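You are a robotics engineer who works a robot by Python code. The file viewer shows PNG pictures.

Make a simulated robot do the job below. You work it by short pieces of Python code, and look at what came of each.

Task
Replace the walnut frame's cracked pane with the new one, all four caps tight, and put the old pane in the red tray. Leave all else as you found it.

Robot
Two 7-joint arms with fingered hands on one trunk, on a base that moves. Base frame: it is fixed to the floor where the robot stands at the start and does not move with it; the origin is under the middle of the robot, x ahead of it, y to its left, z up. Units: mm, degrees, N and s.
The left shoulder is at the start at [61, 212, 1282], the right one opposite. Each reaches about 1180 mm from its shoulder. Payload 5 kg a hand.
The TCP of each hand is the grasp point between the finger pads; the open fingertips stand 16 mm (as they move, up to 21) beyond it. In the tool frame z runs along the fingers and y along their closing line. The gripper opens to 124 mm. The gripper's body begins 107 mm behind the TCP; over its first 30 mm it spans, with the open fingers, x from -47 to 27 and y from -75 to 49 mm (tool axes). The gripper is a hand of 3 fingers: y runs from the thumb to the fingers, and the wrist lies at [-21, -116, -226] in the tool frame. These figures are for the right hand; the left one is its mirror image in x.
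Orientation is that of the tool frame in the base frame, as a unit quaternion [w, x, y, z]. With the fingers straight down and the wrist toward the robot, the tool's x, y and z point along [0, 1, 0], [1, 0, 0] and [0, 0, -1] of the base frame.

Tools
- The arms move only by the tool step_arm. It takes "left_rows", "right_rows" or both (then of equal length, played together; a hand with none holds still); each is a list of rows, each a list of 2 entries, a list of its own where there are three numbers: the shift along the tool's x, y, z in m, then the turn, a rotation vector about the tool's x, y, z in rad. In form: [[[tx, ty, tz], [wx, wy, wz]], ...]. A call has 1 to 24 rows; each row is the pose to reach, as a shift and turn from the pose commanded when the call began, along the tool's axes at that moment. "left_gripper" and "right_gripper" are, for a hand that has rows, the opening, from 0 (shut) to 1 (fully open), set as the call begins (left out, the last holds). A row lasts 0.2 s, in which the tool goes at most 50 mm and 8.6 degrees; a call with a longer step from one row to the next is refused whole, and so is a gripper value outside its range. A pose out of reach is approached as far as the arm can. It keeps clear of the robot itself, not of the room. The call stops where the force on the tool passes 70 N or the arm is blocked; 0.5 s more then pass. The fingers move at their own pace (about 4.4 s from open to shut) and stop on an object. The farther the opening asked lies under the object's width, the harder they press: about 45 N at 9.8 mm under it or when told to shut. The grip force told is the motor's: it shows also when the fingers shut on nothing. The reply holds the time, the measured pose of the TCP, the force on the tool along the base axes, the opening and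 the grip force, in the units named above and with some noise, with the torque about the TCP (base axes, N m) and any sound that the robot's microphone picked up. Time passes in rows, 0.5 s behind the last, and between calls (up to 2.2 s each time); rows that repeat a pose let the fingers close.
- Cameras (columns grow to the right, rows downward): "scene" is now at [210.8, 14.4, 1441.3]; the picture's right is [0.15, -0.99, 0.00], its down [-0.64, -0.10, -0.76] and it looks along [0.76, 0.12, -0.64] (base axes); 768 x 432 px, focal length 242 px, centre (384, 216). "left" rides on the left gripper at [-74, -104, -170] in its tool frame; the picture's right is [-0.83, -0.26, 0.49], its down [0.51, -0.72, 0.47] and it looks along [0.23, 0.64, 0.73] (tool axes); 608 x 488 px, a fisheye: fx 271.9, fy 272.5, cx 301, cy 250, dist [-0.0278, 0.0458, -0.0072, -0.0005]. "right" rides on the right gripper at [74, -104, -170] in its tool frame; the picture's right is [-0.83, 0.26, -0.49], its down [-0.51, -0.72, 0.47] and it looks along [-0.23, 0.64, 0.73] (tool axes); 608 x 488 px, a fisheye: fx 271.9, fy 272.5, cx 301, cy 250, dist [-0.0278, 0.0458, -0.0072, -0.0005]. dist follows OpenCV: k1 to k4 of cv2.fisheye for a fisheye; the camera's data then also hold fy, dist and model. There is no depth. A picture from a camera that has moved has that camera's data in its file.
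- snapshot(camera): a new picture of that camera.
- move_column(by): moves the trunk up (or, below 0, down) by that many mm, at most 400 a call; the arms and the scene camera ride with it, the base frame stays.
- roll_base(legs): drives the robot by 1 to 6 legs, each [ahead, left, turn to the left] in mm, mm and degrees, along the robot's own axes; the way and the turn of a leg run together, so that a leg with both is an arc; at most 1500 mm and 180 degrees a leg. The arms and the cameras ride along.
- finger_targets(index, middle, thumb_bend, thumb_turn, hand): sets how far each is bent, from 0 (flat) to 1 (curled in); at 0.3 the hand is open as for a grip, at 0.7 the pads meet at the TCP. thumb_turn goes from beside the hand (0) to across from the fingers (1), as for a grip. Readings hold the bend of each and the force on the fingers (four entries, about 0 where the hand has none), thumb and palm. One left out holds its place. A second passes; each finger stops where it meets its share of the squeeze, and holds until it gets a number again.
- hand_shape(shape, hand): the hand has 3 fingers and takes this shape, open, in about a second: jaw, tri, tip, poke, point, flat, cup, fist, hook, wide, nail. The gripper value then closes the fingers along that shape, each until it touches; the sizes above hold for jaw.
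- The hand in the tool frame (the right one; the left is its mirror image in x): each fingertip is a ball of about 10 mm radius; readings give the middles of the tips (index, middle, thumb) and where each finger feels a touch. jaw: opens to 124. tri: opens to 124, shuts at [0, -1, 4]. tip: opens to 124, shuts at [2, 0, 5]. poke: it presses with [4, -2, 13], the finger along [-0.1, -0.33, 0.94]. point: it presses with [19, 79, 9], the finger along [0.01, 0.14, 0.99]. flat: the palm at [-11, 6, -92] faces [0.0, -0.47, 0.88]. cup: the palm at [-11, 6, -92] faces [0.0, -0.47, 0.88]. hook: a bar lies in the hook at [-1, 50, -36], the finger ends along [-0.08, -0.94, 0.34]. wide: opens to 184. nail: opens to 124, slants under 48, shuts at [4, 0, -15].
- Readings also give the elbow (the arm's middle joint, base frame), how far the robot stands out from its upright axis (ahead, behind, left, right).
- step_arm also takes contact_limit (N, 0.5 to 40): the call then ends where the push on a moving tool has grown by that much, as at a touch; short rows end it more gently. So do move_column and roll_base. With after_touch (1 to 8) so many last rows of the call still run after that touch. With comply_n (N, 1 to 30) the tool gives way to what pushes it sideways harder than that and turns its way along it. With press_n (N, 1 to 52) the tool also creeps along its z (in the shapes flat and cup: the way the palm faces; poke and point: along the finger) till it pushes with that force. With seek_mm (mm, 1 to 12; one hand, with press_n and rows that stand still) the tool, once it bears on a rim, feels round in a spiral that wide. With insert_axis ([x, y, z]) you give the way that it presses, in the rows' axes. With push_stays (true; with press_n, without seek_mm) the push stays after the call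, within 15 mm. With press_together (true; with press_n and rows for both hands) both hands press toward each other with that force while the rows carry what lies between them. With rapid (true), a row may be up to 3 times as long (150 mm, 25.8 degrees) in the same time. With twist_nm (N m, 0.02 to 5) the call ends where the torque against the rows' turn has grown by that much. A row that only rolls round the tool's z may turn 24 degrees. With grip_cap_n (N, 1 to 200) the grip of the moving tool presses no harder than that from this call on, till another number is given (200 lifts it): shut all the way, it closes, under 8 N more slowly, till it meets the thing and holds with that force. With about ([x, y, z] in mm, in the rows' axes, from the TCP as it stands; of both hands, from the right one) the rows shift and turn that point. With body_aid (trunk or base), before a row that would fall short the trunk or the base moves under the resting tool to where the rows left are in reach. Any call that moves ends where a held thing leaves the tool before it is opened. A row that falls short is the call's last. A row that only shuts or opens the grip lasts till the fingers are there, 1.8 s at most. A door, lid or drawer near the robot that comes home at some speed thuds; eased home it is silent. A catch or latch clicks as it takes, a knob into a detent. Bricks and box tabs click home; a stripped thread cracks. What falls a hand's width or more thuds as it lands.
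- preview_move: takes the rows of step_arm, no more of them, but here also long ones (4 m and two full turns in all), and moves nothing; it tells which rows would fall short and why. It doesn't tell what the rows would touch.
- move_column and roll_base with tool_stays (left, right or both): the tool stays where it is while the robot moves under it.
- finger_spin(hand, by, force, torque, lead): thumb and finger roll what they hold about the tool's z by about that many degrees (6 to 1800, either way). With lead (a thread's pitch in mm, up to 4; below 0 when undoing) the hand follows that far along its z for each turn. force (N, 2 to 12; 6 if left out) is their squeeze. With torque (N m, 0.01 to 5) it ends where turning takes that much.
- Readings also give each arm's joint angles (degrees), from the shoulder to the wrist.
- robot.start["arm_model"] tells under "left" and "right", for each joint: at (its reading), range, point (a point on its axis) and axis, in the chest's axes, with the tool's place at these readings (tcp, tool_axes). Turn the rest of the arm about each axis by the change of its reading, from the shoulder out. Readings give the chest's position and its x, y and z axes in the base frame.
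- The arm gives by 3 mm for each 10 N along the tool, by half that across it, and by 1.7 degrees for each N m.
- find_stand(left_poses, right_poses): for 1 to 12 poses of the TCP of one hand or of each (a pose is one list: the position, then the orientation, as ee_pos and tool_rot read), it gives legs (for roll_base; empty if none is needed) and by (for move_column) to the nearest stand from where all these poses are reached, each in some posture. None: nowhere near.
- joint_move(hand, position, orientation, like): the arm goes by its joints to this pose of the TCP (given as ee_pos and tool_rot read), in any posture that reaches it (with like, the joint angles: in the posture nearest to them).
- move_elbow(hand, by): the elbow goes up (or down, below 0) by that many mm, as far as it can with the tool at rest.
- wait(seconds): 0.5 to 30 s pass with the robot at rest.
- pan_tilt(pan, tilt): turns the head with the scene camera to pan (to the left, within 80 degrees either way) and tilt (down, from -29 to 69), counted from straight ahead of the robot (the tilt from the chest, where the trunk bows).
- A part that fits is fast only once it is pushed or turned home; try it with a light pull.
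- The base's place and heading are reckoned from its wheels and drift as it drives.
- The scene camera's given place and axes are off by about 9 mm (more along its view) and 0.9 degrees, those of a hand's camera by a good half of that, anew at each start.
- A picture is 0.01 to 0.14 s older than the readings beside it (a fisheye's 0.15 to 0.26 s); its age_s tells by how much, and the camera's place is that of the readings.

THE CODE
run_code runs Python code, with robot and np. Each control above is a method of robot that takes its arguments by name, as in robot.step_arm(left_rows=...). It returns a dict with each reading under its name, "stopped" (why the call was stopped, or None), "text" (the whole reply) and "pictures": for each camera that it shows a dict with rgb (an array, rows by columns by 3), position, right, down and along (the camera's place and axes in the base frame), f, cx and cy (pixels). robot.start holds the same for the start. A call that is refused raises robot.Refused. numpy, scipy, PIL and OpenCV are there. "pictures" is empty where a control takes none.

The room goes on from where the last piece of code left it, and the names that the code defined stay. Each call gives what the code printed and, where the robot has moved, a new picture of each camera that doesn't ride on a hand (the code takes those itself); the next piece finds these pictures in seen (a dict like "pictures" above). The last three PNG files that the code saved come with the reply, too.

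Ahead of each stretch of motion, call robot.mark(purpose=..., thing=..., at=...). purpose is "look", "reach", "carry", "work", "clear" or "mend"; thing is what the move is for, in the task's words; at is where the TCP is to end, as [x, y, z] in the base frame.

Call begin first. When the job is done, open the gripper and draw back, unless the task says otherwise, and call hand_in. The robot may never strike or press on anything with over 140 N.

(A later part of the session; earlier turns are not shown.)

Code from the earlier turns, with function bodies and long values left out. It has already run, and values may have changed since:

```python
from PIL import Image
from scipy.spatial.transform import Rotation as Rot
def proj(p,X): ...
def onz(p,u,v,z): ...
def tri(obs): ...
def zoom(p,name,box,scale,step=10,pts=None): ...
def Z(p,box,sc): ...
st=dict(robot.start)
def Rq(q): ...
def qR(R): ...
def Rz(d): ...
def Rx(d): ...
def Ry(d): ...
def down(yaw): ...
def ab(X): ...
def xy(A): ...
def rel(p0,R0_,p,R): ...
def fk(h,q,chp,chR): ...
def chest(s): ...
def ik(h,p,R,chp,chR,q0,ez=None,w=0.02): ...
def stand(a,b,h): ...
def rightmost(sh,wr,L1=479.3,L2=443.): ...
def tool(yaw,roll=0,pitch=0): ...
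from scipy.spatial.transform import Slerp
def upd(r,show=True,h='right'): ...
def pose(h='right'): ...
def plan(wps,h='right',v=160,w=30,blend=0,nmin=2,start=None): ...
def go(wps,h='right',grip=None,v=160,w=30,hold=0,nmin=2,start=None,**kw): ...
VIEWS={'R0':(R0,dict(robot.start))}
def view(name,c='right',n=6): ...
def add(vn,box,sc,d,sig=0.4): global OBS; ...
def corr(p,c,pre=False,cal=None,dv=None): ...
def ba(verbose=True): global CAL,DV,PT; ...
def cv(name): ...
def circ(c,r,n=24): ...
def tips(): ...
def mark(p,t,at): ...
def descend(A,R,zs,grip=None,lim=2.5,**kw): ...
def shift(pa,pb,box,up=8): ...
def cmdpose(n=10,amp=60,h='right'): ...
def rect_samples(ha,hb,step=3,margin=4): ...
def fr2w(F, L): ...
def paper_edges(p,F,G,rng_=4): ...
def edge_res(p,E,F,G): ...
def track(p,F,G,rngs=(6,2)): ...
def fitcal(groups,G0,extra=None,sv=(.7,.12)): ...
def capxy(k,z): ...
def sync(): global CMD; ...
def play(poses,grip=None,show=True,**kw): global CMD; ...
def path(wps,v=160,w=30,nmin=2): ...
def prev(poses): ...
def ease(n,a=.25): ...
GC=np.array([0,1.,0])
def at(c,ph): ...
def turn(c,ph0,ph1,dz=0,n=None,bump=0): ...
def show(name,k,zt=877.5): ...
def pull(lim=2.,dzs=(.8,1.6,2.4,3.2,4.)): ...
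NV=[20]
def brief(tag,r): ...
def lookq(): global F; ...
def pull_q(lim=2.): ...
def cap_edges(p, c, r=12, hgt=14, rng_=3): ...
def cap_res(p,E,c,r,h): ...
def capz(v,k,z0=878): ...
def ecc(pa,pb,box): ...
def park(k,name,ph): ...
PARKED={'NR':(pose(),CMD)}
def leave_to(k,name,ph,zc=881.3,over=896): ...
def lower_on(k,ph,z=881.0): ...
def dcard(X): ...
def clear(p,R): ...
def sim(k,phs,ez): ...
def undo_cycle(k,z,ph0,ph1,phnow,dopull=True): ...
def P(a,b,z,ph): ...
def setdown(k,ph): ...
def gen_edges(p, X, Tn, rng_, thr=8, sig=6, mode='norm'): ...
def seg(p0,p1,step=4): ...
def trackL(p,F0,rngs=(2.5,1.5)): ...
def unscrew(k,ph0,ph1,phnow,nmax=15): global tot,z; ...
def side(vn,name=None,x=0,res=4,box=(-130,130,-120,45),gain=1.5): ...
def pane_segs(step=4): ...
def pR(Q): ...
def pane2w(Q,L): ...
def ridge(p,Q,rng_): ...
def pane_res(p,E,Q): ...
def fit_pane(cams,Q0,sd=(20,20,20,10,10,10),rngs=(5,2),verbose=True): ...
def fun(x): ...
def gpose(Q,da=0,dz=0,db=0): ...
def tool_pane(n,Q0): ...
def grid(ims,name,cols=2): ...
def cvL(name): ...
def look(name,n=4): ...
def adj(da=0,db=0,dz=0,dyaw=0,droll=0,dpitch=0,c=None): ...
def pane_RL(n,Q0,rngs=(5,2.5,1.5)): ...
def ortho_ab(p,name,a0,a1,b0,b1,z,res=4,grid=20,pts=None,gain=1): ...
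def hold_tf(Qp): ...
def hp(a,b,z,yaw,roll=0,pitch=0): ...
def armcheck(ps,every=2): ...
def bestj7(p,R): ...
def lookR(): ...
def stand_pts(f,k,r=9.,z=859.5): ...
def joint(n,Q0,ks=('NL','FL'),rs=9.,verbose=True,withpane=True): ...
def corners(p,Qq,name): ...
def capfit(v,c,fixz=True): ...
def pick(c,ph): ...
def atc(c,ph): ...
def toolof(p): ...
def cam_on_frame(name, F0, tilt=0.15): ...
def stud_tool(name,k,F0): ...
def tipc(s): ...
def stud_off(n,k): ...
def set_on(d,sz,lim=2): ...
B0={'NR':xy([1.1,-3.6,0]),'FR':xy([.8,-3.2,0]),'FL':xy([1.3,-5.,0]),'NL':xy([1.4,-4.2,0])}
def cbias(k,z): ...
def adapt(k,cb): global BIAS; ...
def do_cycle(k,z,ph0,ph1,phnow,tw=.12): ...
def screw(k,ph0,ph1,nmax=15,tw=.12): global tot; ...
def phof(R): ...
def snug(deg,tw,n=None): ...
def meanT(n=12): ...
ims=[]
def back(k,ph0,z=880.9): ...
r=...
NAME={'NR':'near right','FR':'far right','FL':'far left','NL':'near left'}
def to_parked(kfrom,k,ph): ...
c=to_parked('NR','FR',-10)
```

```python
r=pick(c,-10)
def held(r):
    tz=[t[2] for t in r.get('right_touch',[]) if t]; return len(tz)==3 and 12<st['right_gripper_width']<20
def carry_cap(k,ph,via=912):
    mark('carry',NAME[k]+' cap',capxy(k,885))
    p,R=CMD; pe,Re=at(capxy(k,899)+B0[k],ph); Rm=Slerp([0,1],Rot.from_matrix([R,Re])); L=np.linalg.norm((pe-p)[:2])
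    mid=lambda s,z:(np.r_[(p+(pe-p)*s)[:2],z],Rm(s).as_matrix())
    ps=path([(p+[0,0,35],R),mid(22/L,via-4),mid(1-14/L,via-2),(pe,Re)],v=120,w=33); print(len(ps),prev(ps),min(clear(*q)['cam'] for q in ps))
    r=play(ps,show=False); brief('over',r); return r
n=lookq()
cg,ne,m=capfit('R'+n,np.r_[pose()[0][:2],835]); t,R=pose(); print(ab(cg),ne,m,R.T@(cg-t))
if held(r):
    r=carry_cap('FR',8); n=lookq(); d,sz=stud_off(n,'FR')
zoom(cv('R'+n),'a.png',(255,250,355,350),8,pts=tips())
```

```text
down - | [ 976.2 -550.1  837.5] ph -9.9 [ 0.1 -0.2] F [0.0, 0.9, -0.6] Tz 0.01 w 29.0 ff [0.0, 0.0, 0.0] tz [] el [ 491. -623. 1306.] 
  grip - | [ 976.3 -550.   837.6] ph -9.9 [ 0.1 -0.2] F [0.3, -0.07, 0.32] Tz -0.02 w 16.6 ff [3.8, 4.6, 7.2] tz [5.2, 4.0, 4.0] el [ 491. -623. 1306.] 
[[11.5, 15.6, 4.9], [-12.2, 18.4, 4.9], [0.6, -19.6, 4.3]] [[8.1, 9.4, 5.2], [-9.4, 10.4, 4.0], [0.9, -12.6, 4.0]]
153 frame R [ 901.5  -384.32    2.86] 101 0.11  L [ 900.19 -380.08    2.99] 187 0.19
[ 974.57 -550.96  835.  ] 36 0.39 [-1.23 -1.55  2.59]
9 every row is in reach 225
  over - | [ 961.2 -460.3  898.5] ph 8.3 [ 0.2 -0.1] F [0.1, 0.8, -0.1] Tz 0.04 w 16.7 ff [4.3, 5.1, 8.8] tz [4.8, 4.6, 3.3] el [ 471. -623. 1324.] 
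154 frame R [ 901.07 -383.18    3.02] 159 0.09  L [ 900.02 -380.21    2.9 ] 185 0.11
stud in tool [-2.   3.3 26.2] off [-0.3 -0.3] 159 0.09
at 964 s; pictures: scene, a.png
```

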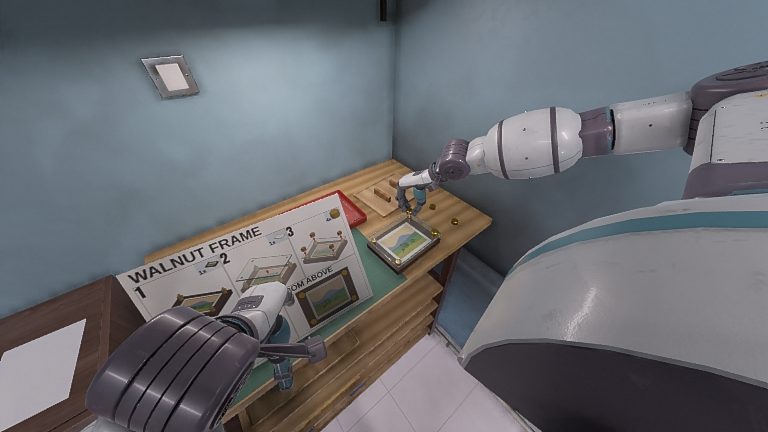

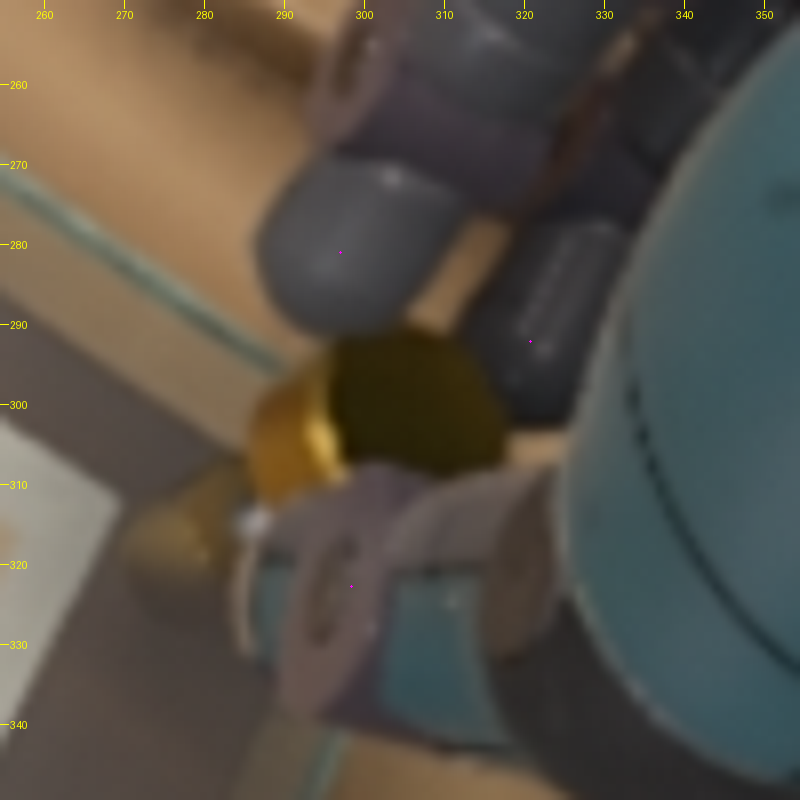

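```python
r=set_on(d*0+[.2,0],sz)
n=lookq(); d,sz=stud_off(n,'FR'); show(n,'FR',pose()[0][2]-3.3)
```

```text
on stopped in row 16 (right hand): the force on the tool changed by as much as was asked; the | [ 961.6 -461.   886.6] ph 8.3 [ 0.2 -0.1] F [0.7, -0.3, -0.4] Tz 0.01 w 16.7 ff [3.7, 5.5, 8.0] tz [3.5, 5.8, 3.3] el [ 478. -625. 1321.] 
155 frame R [ 901.48 -384.12    2.78] 159 0.09  L [ 900.04 -380.13    2.93] 187 0.15
stud in tool [-2.4  3.7 12.7] off [-1.4  0.4] 159 0.1
at 968 s; pictures: scene, v155.png
```

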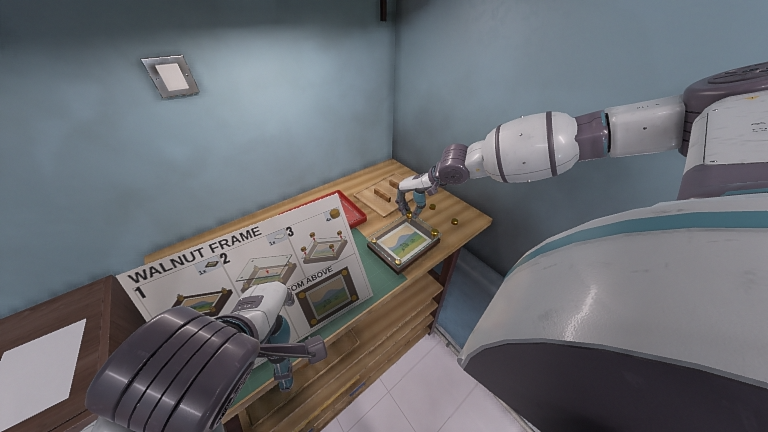

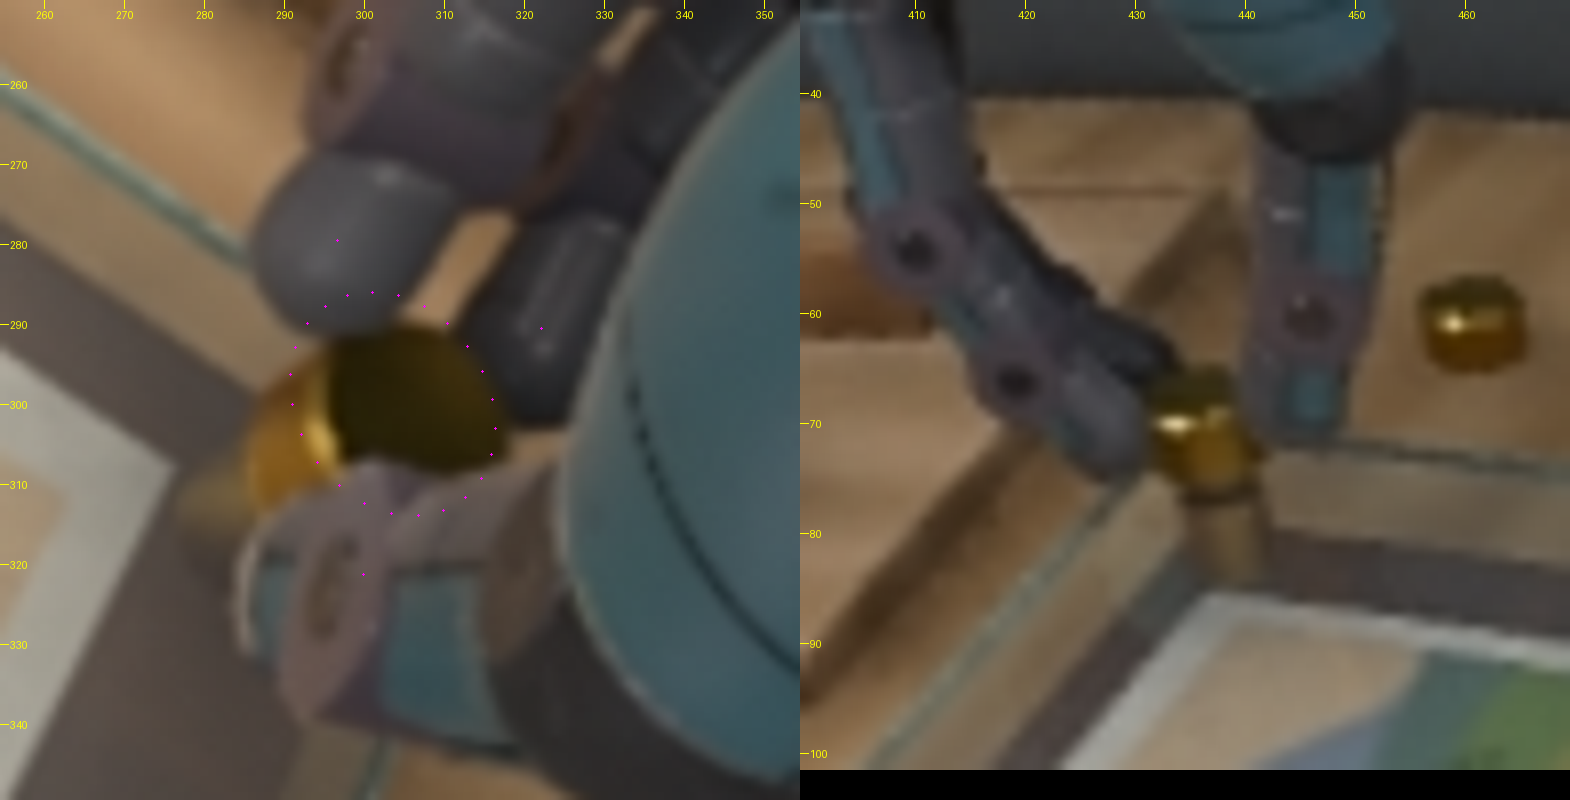

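```python
mark('work','far right cap',capxy('FR',881.3))
BIAS=np.zeros(3); tot=0; z0=CMD[0][2]; print(z0)
def start_thread(k,ph0,ph1,z1):
    global tot
    res=do_cycle(k,z1,ph0,ph1,None)
    if res!='on': return res
    tot+=ph0-ph1
    res=do_cycle(k,884.7,ph0,ph1,ph1)
    if res!='on': return res
    tot+=ph0-ph1
    r=pull_q(); brief('pull',r); return 'caught' if r['stopped'] else 'free'
res=start_thread('FR',8,-112,min(885.4,z0-.5)); print(res,tot)
n=lookq(); show(n,'FR',880)
```

```text
886.0497309711275
  turn - | [ 961.1 -462.9  886.3] ph -111.6 [ 0.1 -0.3] F [3.1, -1.6, -0.7] Tz 0.0 w 15.5 ff [8.0, 6.7, 9.7] tz [4.8, 4.9, 4.3] el [ 624. -581. 1213.] 
156 frame R [ 900.9  -385.03    1.96] 114 0.12  L [ 899.15 -381.      2.15] 186 0.12
  turn - | [ 960.9 -463.2  884.7] ph -111.6 [ 0.1 -0.3] F [1.6, -2.6, 0.2] Tz 0.04 w 15.8 ff [6.5, 5.6, 7.2] tz [4.9, 5.0, 2.3] el [ 622. -580. 1217.] 
157 frame R [ 899.82 -385.69    1.54] 117 0.18  L [ 898.18 -381.08    1.63] 186 0.16
  pull stopped in row 3 (right hand): the force on the tool changed by as much as was asked; the  | [ 959.6 -463.8  882.9] ph -111.5 [ 0.1 -0.2] F [2.0, -1.5, -0.7] Tz 0.05 w 17.1 ff [6.0, 4.0, 6.3] tz [4.7, 4.5, 2.8] el [ 622. -580. 1217.] 
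caught 240
158 frame R [ 900.52 -385.56    1.82] 118 0.17  L [ 898.63 -380.52    1.97] 185 0.19
at 985 s; pictures: scene, v158.png
```

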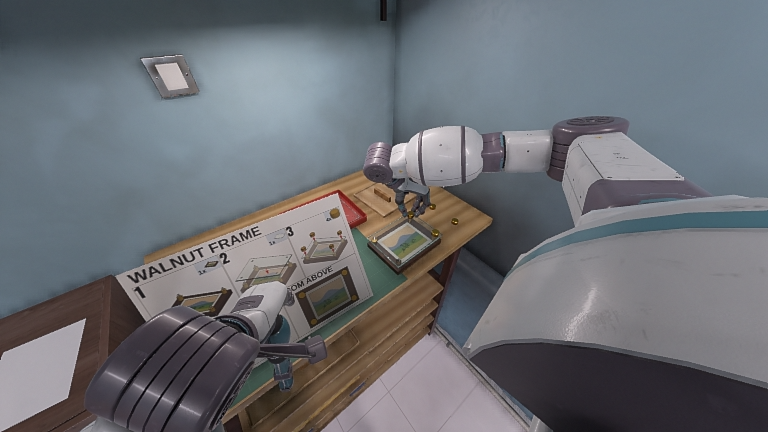

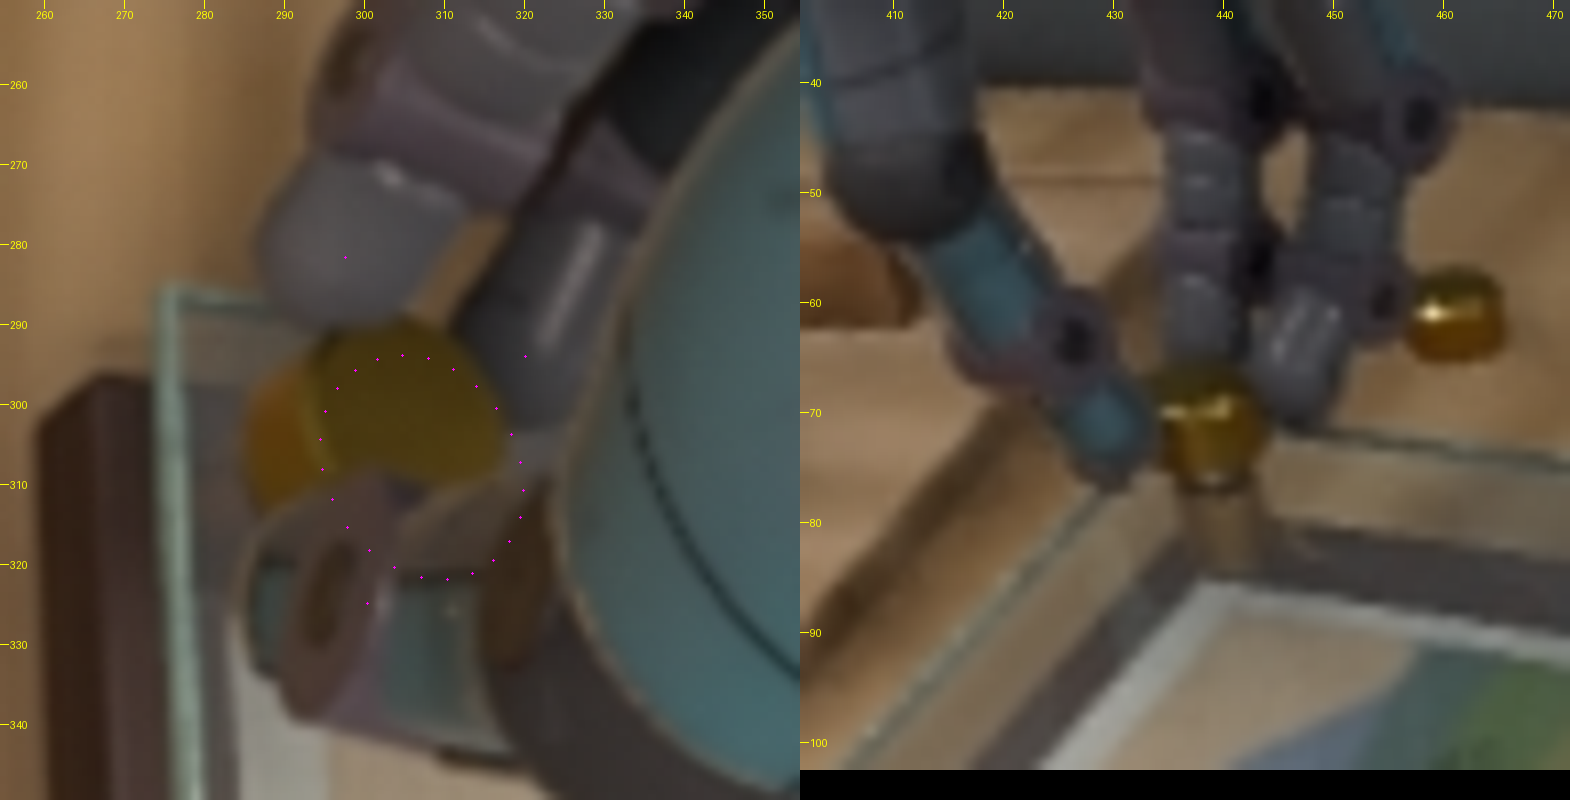

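```python
BIAS=xy([.7,-.1,0])
res=screw('FR',8,-112,nmax=9)
```

```text
turn - | [ 960.2 -464.9  885.2] ph -111.8 [0.1 0. ] F [-0.2, -1.3, 0.1] Tz -0.02 w 16.0 ff [4.4, 5.3, 7.2] tz [4.7, 5.8, 2.4] el [ 619. -580. 1215.] 
159 frame R [ 900.43 -384.21    1.34] 115 0.11  L [ 898.56 -380.78    1.89] 186 0.2
== 360 on cap [ 958.23 -460.85] bias [ 0.78 -0.12] capz 879.84
  turn - | [ 959.2 -463.8  883.4] ph -111.6 [0.2 0.1] F [-1.6, -3.1, 0.6] Tz 0.02 w 15.7 ff [6.4, 7.5, 11.1] tz [4.8, 5.5, 2.3] el [ 620. -581. 1219.] 
160 frame R [ 902.48 -383.62    0.96] 115 0.12  L [ 898.89 -380.61    2.08] 187 0.2
== 480 on cap [ 958.83 -460.48] bias [ 0.61 -0.35] capz 878.92
  turn - | [ 959.8 -464.5  882.4] ph -111.4 [0.1 0.1] F [1.5, -0.6, -0.2] Tz 0.04 w 17.3 ff [6.9, 4.6, 7.9] tz [5.0, 3.9, 2.9] el [ 620. -582. 1218.] 
161 frame R [ 898.85 -384.35    1.66] 114 0.09  L [ 898.68 -381.17    1.82] 186 0.12
== 600 on cap [ 958.26 -461.31] bias [ 0.81 -0.22] capz 879.75
  turn - | [ 960.5 -464.4  884.3] ph -111.8 [-0.   0.2] F [-0.7, -3.0, -0.5] Tz 0.05 w 15.7 ff [8.1, 6.0, 9.9] tz [5.2, 4.9, 3.0] el [ 620. -582. 1214.] 
162 frame R [ 899.77 -383.34    1.42] 118 0.12  L [ 898.72 -381.19    1.68] 186 0.2
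== 720 on cap [ 958.1  -461.48] bias [ 0.88 -0.28] capz 879.16
  turn - | [ 959.2 -463.9  882.5] ph -111.5 [0.3 0.1] F [-0.9, -1.5, -0.5] Tz 0.02 w 16.3 ff [5.0, 7.7, 9.2] tz [4.5, 4.8, 3.0] el [ 622. -583. 1214.] 
163 frame R [ 900.01 -383.65    1.75] 119 0.09  L [ 898.76 -380.98    1.8 ] 186 0.2
== 840 on cap [ 958.31 -461.15] bias [ 0.85 -0.5 ] capz 878.65
  turn - | [ 961.3 -464.5  881.9] ph -111.5 [-0.   0.1] F [0.2, -2.1, 0.1] Tz 0.02 w 15.0 ff [4.6, 6.2, 7.6] tz [4.7, 5.1, 4.4] el [ 620. -581. 1220.] 
164 frame R [ 900.09 -383.57    1.29] 115 0.07  L [ 898.75 -380.99    1.8 ] 185 0.2
== 960 on cap [ 958.29 -461.17] bias [ 0.88 -0.61] capz 878.36
  turn - | [ 958.6 -463.7  882.9] ph -111.8 [0.2 0. ] F [-0.6, -1.4, 0.2] Tz 0.02 w 15.4 ff [6.9, 7.3, 10.9] tz [5.3, 4.4, 3.5] el [ 620. -582. 1216.] 
165 frame R [ 901.66 -383.98    1.38] 117 0.11  L [ 898.78 -381.19    1.71] 186 0.19
== 1080 on cap [ 958.2  -461.45] bias [ 0.93 -0.64] capz 876.83
  turn - | [ 960.  -464.4  881.8] ph -111.6 [0.5 0.1] F [-2.4, 1.2, 0.1] Tz 0.02 w 13.8 ff [5.7, 7.4, 11.2] tz [5.4, 5.1, 4.6] el [ 621. -582. 1218.] 
166 frame R [ 901.9  -383.94    0.87] 113 0.14  L [ 899.22 -380.99    2.  ] 185 0.2
== 1200 on cap [ 959.05 -460.95] bias [ 0.69 -0.91] capz 875.83
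  turn - | [ 960.2 -464.1  881.3] ph -111.4 [0.2 0. ] F [-1.2, 1.3, 0.5] Tz 0.01 w 14.5 ff [6.7, 5.2, 11.7] tz [4.7, 4.0, 4.4] el [ 622. -580. 1216.] 
167 frame R [ 902.38 -386.06    0.77] 118 0.12  L [ 899.51 -381.62    1.76] 187 0.2
== 1320 on cap [ 959.01 -461.82] bias [ 0.71 -0.77] capz 876.33
at 1089 s; pictures: scene
```

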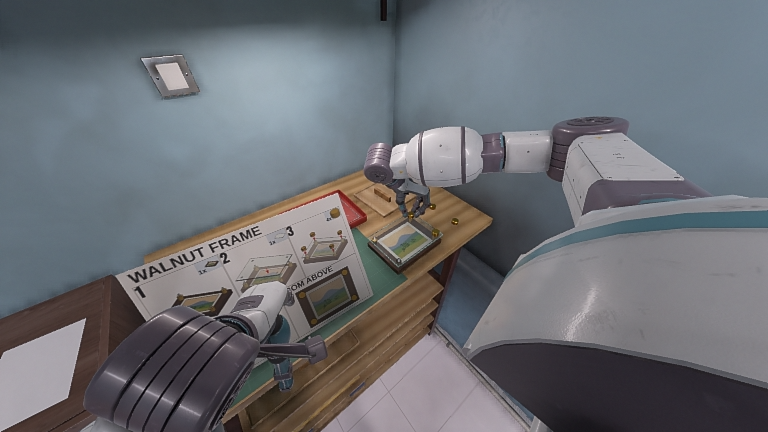

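```python
res=screw('FR',8,-112,nmax=1)
def firm(k,ph0,ph1,tw=.12):
    r,c=back(k,ph0,881.0)
    if r['stopped']: return r
    r=play([CMD]*2+turn(c,ph0,ph1,dz=(ph1-ph0)/360),grip=0,grip_cap_n=20,twist_nm=tw,show=False); brief('firm',r); lookq(); return r
if res=='on': r=firm('FR',8,-112)
```

```text
turn - | [ 961.9 -465.1  881.4] ph -111.4 [0.1 0.3] F [-0.1, 0.0, 0.0] Tz 0.03 w 13.3 ff [8.5, 5.3, 10.2] tz [6.3, 5.8, 4.2] el [ 624. -584. 1219.] 
168 frame R [ 900.88 -386.      0.8 ] 116 0.13  L [ 899.4  -381.65    1.7 ] 186 0.2
== 1440 on cap [ 958.82 -461.92] bias [ 0.78 -0.86] capz 876.23
  firm stopped in row 20 (right hand): the torque grew by the amount asked; the commanded pose is | [ 960.1 -465.1  880.3] ph -95.9 [0.2 0.1] F [-0.8, -1.0, -0.5] Tz 0.12 w 15.1 ff [13.0, 11.1, 17.2] tz [4.3, 5.0, 3.5] el [ 601. -591. 1227.] 
169 frame R [ 902.07 -379.08    0.93] 94 0.28  L [ 899.63 -382.56    1.05] 185 0.19
at 1111 s; pictures: scene
```

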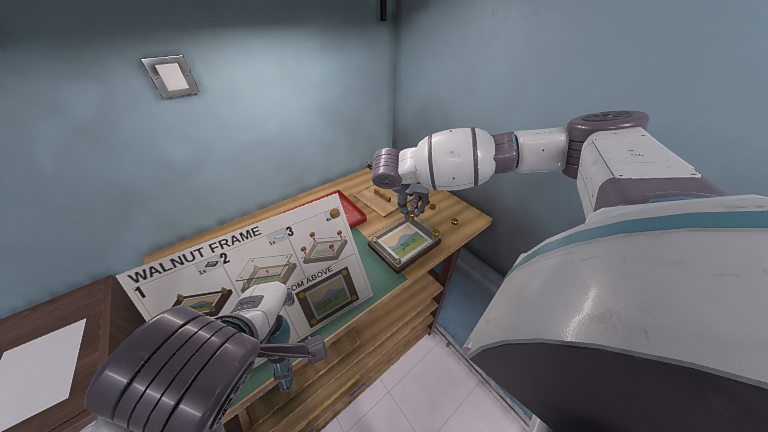

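```python
r=snug(16,.12); n=lookq()
```

```text
snug - | [ 961.3 -466.   880.8] ph -111.8 [0.5 0. ] F [3.1, -0.4, 0.0] Tz 0.13 w 14.3 ff [10.4, 13.4, 17.5] tz [3.7, 5.0, 2.4] el [ 621. -584. 1218.] 
[-0.03, -0.02, 0.13] [[12.1, 13.9, 4.1], [-13.5, 16.4, 4.9], [2.6, -17.3, 3.1]] []
170 frame R [ 902.99 -385.13   -0.72] 116 0.12  L [ 899.25 -382.61    0.9 ] 185 0.18
at 1114 s; pictures: scene
```

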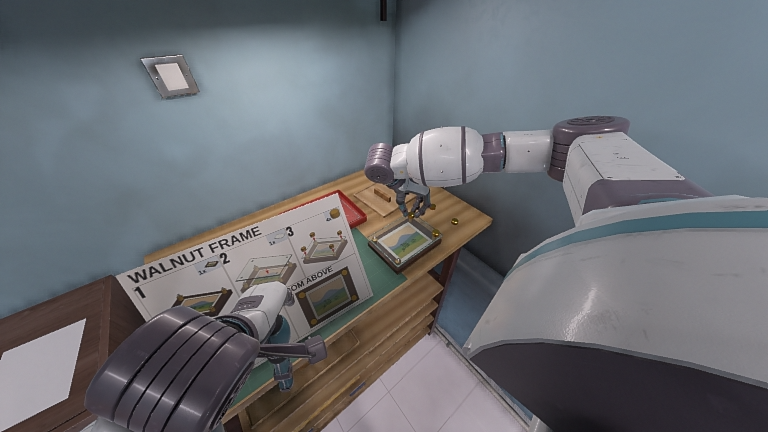

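```python
r,c=back('FR',8)
if not r['stopped']:
    r=play([CMD]*3+turn(c,8,-26,n=16),grip=0,grip_cap_n=20,twist_nm=.19,show=False); brief('final',r); print(st['right_torque'],st['right_fingertips'])
n=lookq()
```

```text
final stopped in row 13 (right hand): the torque grew by the amount asked; the commanded pose is | [ 957.7 -467.1  881.5] ph -10.7 [ 0.2 -0.3] F [-2.7, 0.0, -0.1] Tz 0.17 w 15.7 ff [12.9, 11.0, 19.0] tz [4.3, 5.2, 2.6] el [ 478. -624. 1313.] 
[-0.01, -0.05, 0.17] [[12.1, 16.2, 3.8], [-12.3, 15.1, 5.2], [-0.1, -18.7, 3.4]]
171 frame R [ 901.53 -386.68    0.55] 160 0.31  L [ 898.96 -382.38    0.85] 185 0.18
at 1125 s; pictures: scene
```

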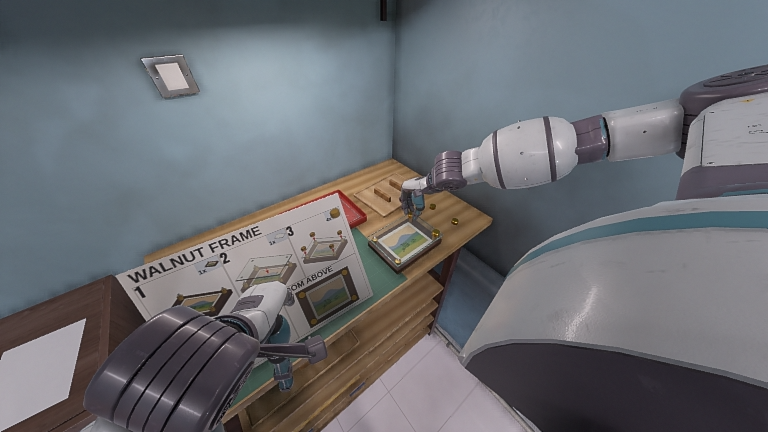

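```python
c=to_parked('FR','FL',-20)
for ph in (-15,-5,10,30,60,90): print(ph,clear(*at(capxy('FL',882)+B0['FL'],ph)),clear(*at(capxy('FL',912)+B0['FL'],ph))['cam'])
print(st['right_joint angles'])
```

```text
off - | [ 957.3 -466.7  904.5] ph -11.2 [ 0.3 -0.2] F [-0.4, 1.0, -1.1] Tz 0.01 w 35.4 ff [0.0, 0.0, 0.0] tz [] el [ 473. -625. 1321.] 
7 every row is in reach
  over - | [ 974.7 -601.4  866.8] ph -19.9 [ 0.1 -0.4] F [-0.4, 0.4, 0.3] Tz 0.0 w 35.4 ff [0.0, 0.1, 0.1] tz [] el [ 476. -624. 1317.] 
[ 974.67 -603.57  835.  ] 57 0.1
-15 {'cam': 66, 'camback': 83, 'wr7': 140, 'wr6': 156, 'body': 110, 'knuck': 149} 81
-5 {'cam': 82, 'camback': 99, 'wr7': 154, 'wr6': 169, 'body': 110, 'knuck': 144} 97
10 {'cam': 107, 'camback': 124, 'wr7': 175, 'wr6': 187, 'body': 110, 'knuck': 135} 121
30 {'cam': 141, 'camback': 157, 'wr7': 197, 'wr6': 206, 'body': 111, 'knuck': 121} 152
60 {'cam': 185, 'camback': 201, 'wr7': 218, 'wr6': 221, 'body': 111, 'knuck': 101} 192
90 {'cam': 217, 'camback': 232, 'wr7': 219, 'wr6': 220, 'body': 111, 'knuck': 83} 220
[72.3, 99.2, -79.8, 101.5, -126.8, 31.7, -121.2]
at 1129 s; pictures: scene, a.png
```

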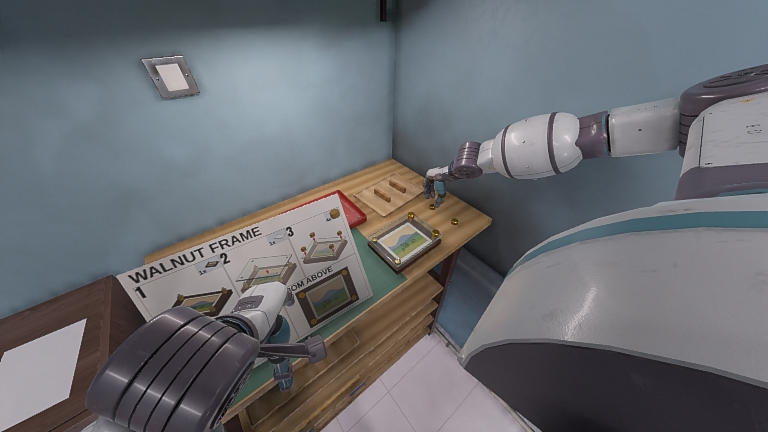

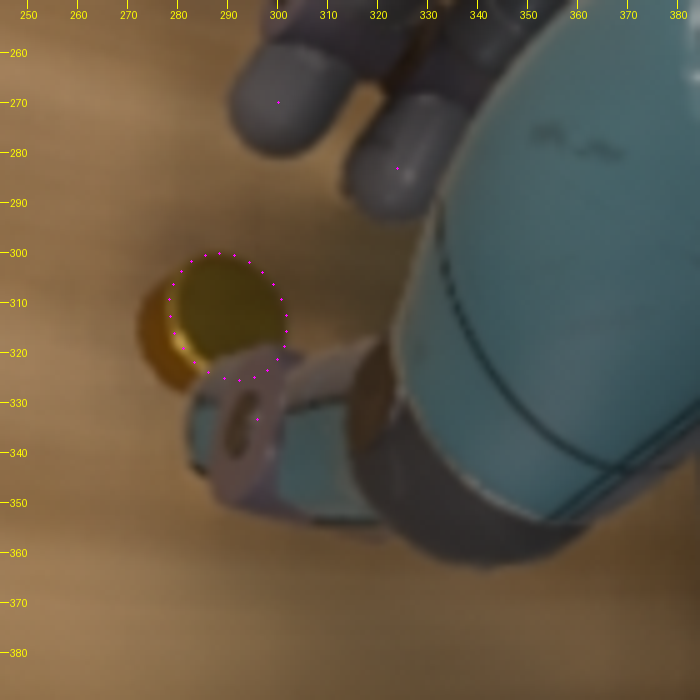

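```python
r=pick(c,-20); ok=held(r); print(ok)
n=lookq()
cg,ne,m=capfit('R'+n,np.r_[pose()[0][:2],835]); t,R=pose(); print(ab(cg),ne,m,R.T@(cg-t))
p,R=CMD; e=ab(capxy('FL',899)+B0['FL'])
ps=path([(p+[0,0,35],R),P(972,-578,910,-17),P(962,-400,916,20),P(e[0],e[1]-8,911,72),at(xy(e),90)],v=150,w=33)
print(len(ps),prev(ps),min(min(clear(*q).values()) for q in ps), VIEWS['R69'][1]['right_joint angles'])
zoom(cv('R'+n),'a.png',(255,250,355,350),6,pts=tips())
```

```text
down - | [ 974.  -604.4  838.7] ph -19.9 [ 0.1 -0.4] F [0.0, 0.7, 0.2] Tz -0.02 w 30.4 ff [0.0, 0.0, 0.0] tz [] el [ 488. -622. 1304.] 
  grip - | [ 974.  -604.1  838.7] ph -19.9 [ 0.1 -0.4] F [0.01, 0.01, 0.15] Tz -0.02 w 17.8 ff [5.0, 5.5, 10.1] tz [5.0, 4.5, 2.6] el [ 488. -622. 1304.] 
[[13.6, 15.9, 5.2], [-12.7, 16.6, 3.7], [-0.4, -18.9, 3.6]] [[8.4, 10.4, 5.0], [-8.2, 11.1, 4.5], [0.0, -10.4, 2.6]]
True
173 frame R [ 899.05 -382.54    0.83] 0 9  L [ 899.05 -382.54    0.83] 185 0.13
[ 974.49 -603.57  835.  ] 38 0.37 [0.63 0.26 3.7 ]
Traceback (most recent call last):
  File "code112", line 6, in <module>
    print(len(ps),prev(ps),min(min(clear(*q).values()) for q in ps), VIEWS['R69'][1]['right_joint angles'])
                  ~~~~^^^^
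  File "code22", line 20, in prev
    def prev(poses): return robot.preview_move(right_rows=[rel(*CMD,p,R) for p,R in poses])['text'].split('\nright fingertips')[0]
                            ~~~~~~~~~~~~~~~~~~^^^^^^^^^^^^^^^^^^^^^^^^^^^^^^^^^^^^^^^^^^^^^
Refused: the rows must be a list of 1 to 24 entries
at 1132 s; pictures: scene
```

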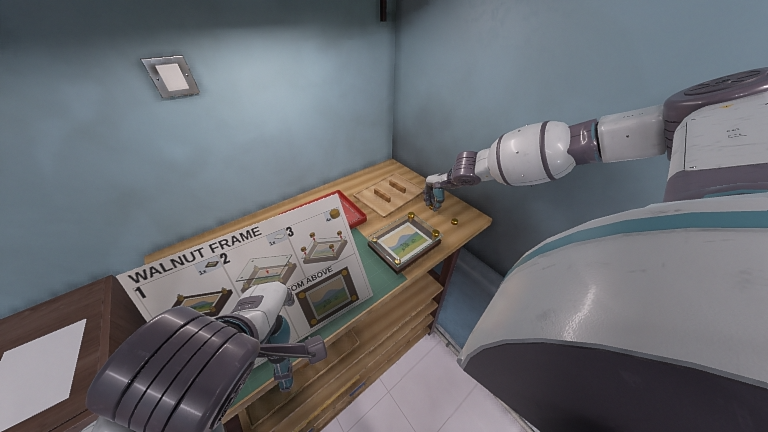

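```python
ps=path([(p+[0,0,35],R),P(972,-578,910,-15),P(962,-400,916,24),P(e[0],e[1]-8,911,72),at(xy(e),90)],v=180,w=37)
print(len(ps),prev(ps),min(min(clear(*q).values()) for q in ps), VIEWS['R69'][1]['right_joint angles'])
zoom(cv('R'+n),'a.png',(255,250,355,350),6,pts=tips())
```

```text
22 every row is in reach 77 [71.0, 86.8, -69.7, 128.3, -144.2, 62.8, -100.0]
at 1132 s; pictures: scene, a.png
```

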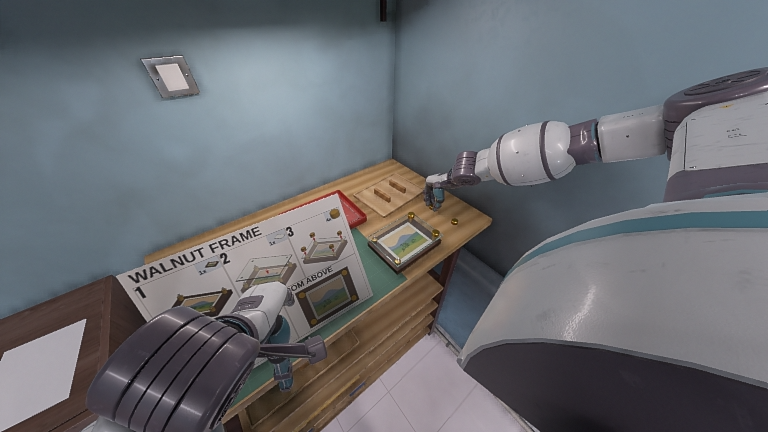

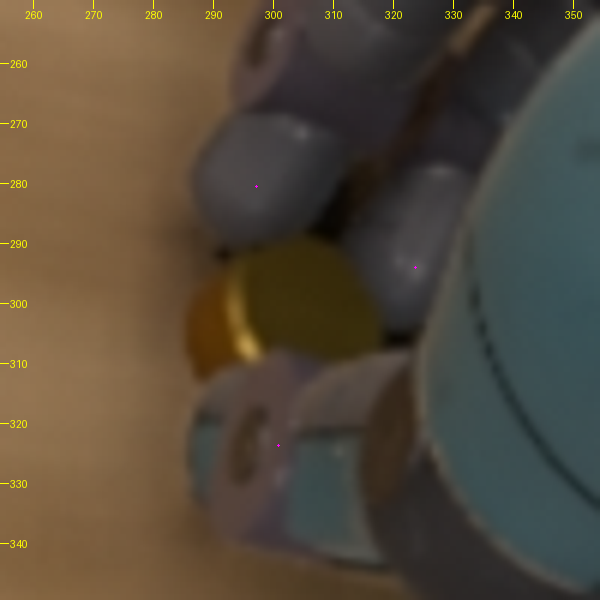

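```python
mark('carry','far left cap',capxy('FL',885))
r=play(ps,show=False); brief('over',r); print(st['right_joint angles'])
n=lookq()
try: d,sz=stud_off(n,'FL')
except Exception as ex: print(ex)
Image.fromarray(VIEWS['R'+n][0]['rgb']).resize((1216,976),Image.BICUBIC).save('b.png')
```

```text
over - | [ 956.  -305.9  899.1] ph 90.0 [-0.1  0. ] F [-0.2, -0.2, -0.5] Tz 0.01 w 17.4 ff [5.5, 5.7, 9.8] tz [4.8, 3.6, 2.7] el [ 771. -394. 1515.] 
[-23.8, 142.8, -15.8, 102.7, -149.4, -43.9, -144.5]
174 frame R [ 901.64 -385.12    0.99] 124 0.1  L [ 899.35 -382.46    0.76] 185 0.21
stud in tool [-1.8  4.5 25.8] off [-1.7  0.7] 123 0.09
at 1139 s; pictures: scene, b.png
```

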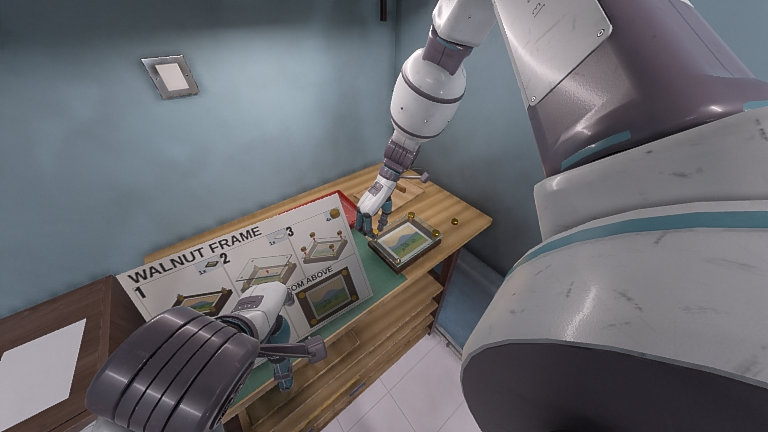

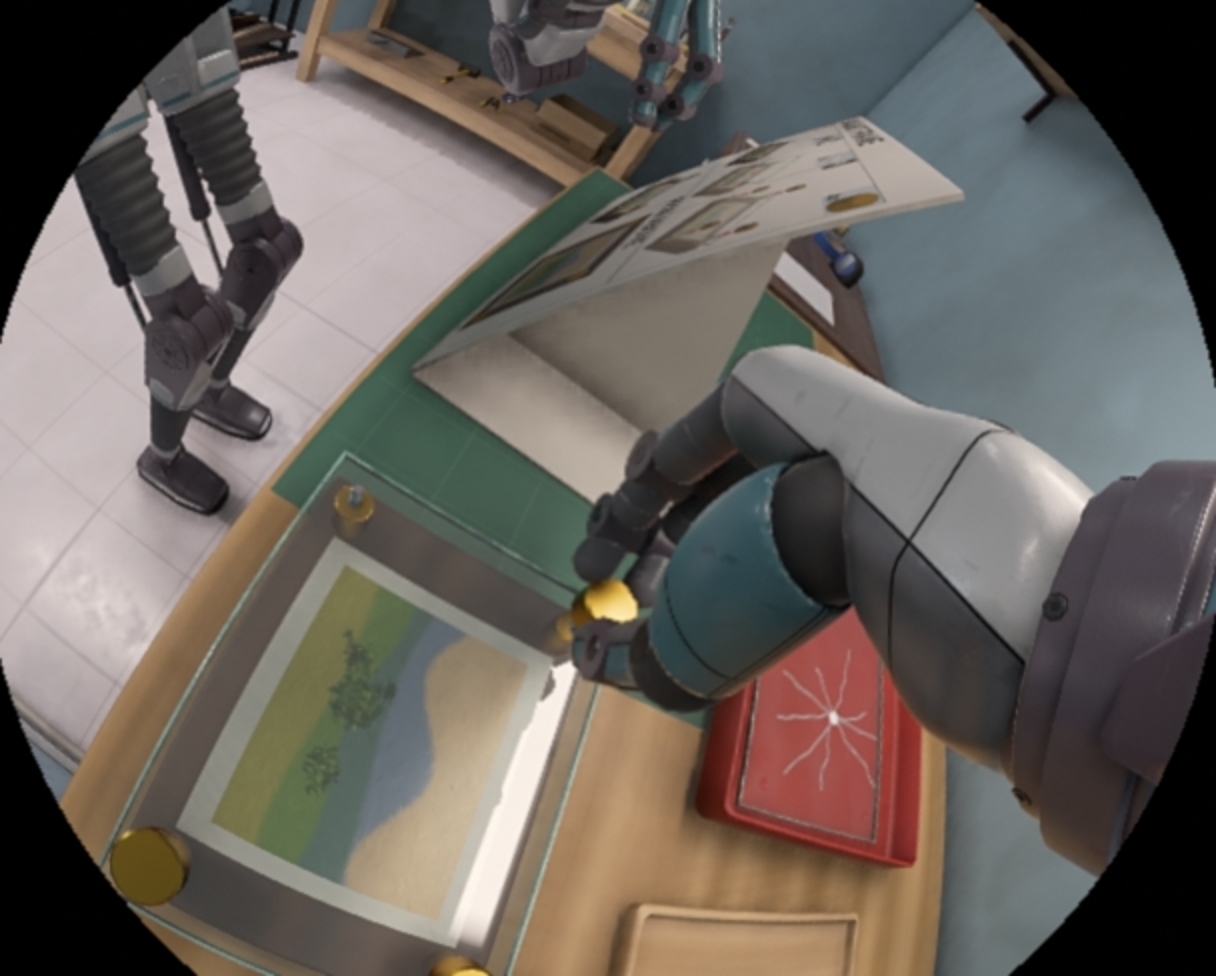

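```python
r=set_on(np.array([-1.1,.6]),sz)
n=lookq()
try: d,sz=stud_off(n,'FL')
except Exception as ex: print(ex)
show(n,'FL',pose()[0][2]-3.3)
```

```text
on stopped in row 16 (right hand): the force on the tool changed by as much as was asked; the | [ 956.4 -305.4  885. ] ph 90.0 [-0.1 -0.1] F [0.0, 1.0, -2.7] Tz 0.0 w 17.4 ff [5.5, 5.7, 9.7] tz [5.1, 4.1, 2.9] el [ 778. -395. 1505.] 
175 frame R [ 901.81 -384.8     0.61] 130 0.11  L [ 899.44 -382.5     0.62] 186 0.21
stud in tool [-1.2  3.5 12.1] off [-0.5 -0.2] 130 0.09
at 1143 s; pictures: scene, v175.png
```

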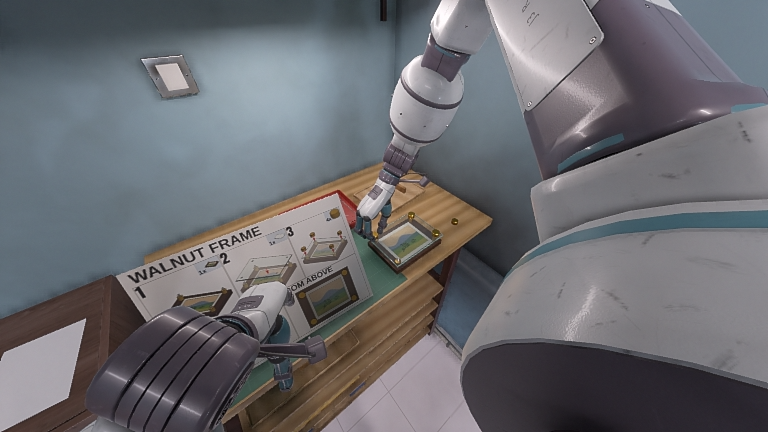

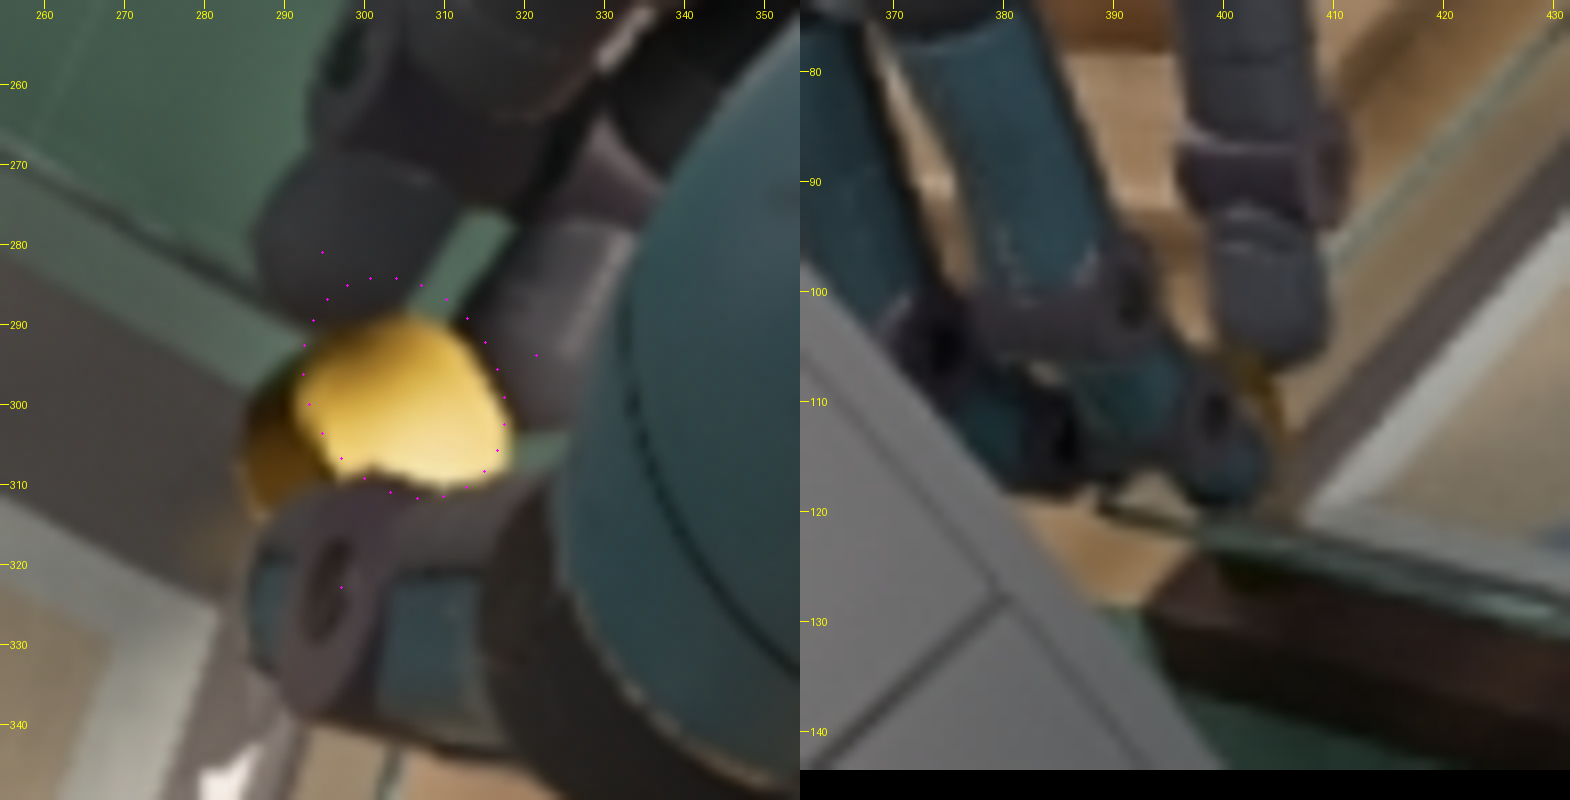

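```python
mark('work','far left cap',capxy('FL',881.3))
BIAS=xy([0,.3,0]); tot=0; z0=CMD[0][2]; print(z0,ab(CMD[0]+CMD[1]@GC-capxy('FL',0)))
res=start_thread('FL',90,-15,min(885.2,z0-.2)); print(res,tot,st['right_joint angles'])
n=lookq(); show(n,'FL',880)
```

```text
885.1971793766604 [  1.73  -4.23 885.2 ]
  turn - | [ 956.2 -303.7  885.3] ph -15.1 [-0.1 -0.1] F [0.3, 1.7, -1.8] Tz 0.05 w 16.2 ff [6.0, 6.3, 9.7] tz [4.3, 4.9, 2.4] el [ 525. -601. 1161.] 
176 frame R [ 900.65 -385.77   -0.22] 118 0.1  L [ 899.31 -383.38    0.46] 185 0.17
  turn - | [ 956.4 -305.5  885.2] ph -15.1 [ 0.2 -0. ] F [0.9, 1.8, -0.1] Tz 0.02 w 16.1 ff [5.8, 8.6, 9.8] tz [5.0, 4.9, 2.9] el [ 523. -604. 1163.] 
177 frame R [ 900.3  -386.28   -1.08] 118 0.2  L [ 899.4  -384.29    0.12] 186 0.19
  pull stopped in row 3 (right hand): the force on the tool changed by as much as was asked; the  | [ 956.7 -305.6  885.2] ph -15.0 [ 0.1 -0.1] F [0.2, 1.2, 0.1] Tz 0.04 w 16.3 ff [5.3, 7.9, 10.3] tz [4.8, 4.8, 2.6] el [ 522. -601. 1162.] 
caught 210 [16.4, 76.7, -10.8, 128.2, -146.4, 70.1, -108.5]
178 frame R [ 901.71 -387.26   -0.01] 116 0.1  L [ 899.18 -384.29    0.1 ] 186 0.19
at 1159 s; pictures: scene, v178.png
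```

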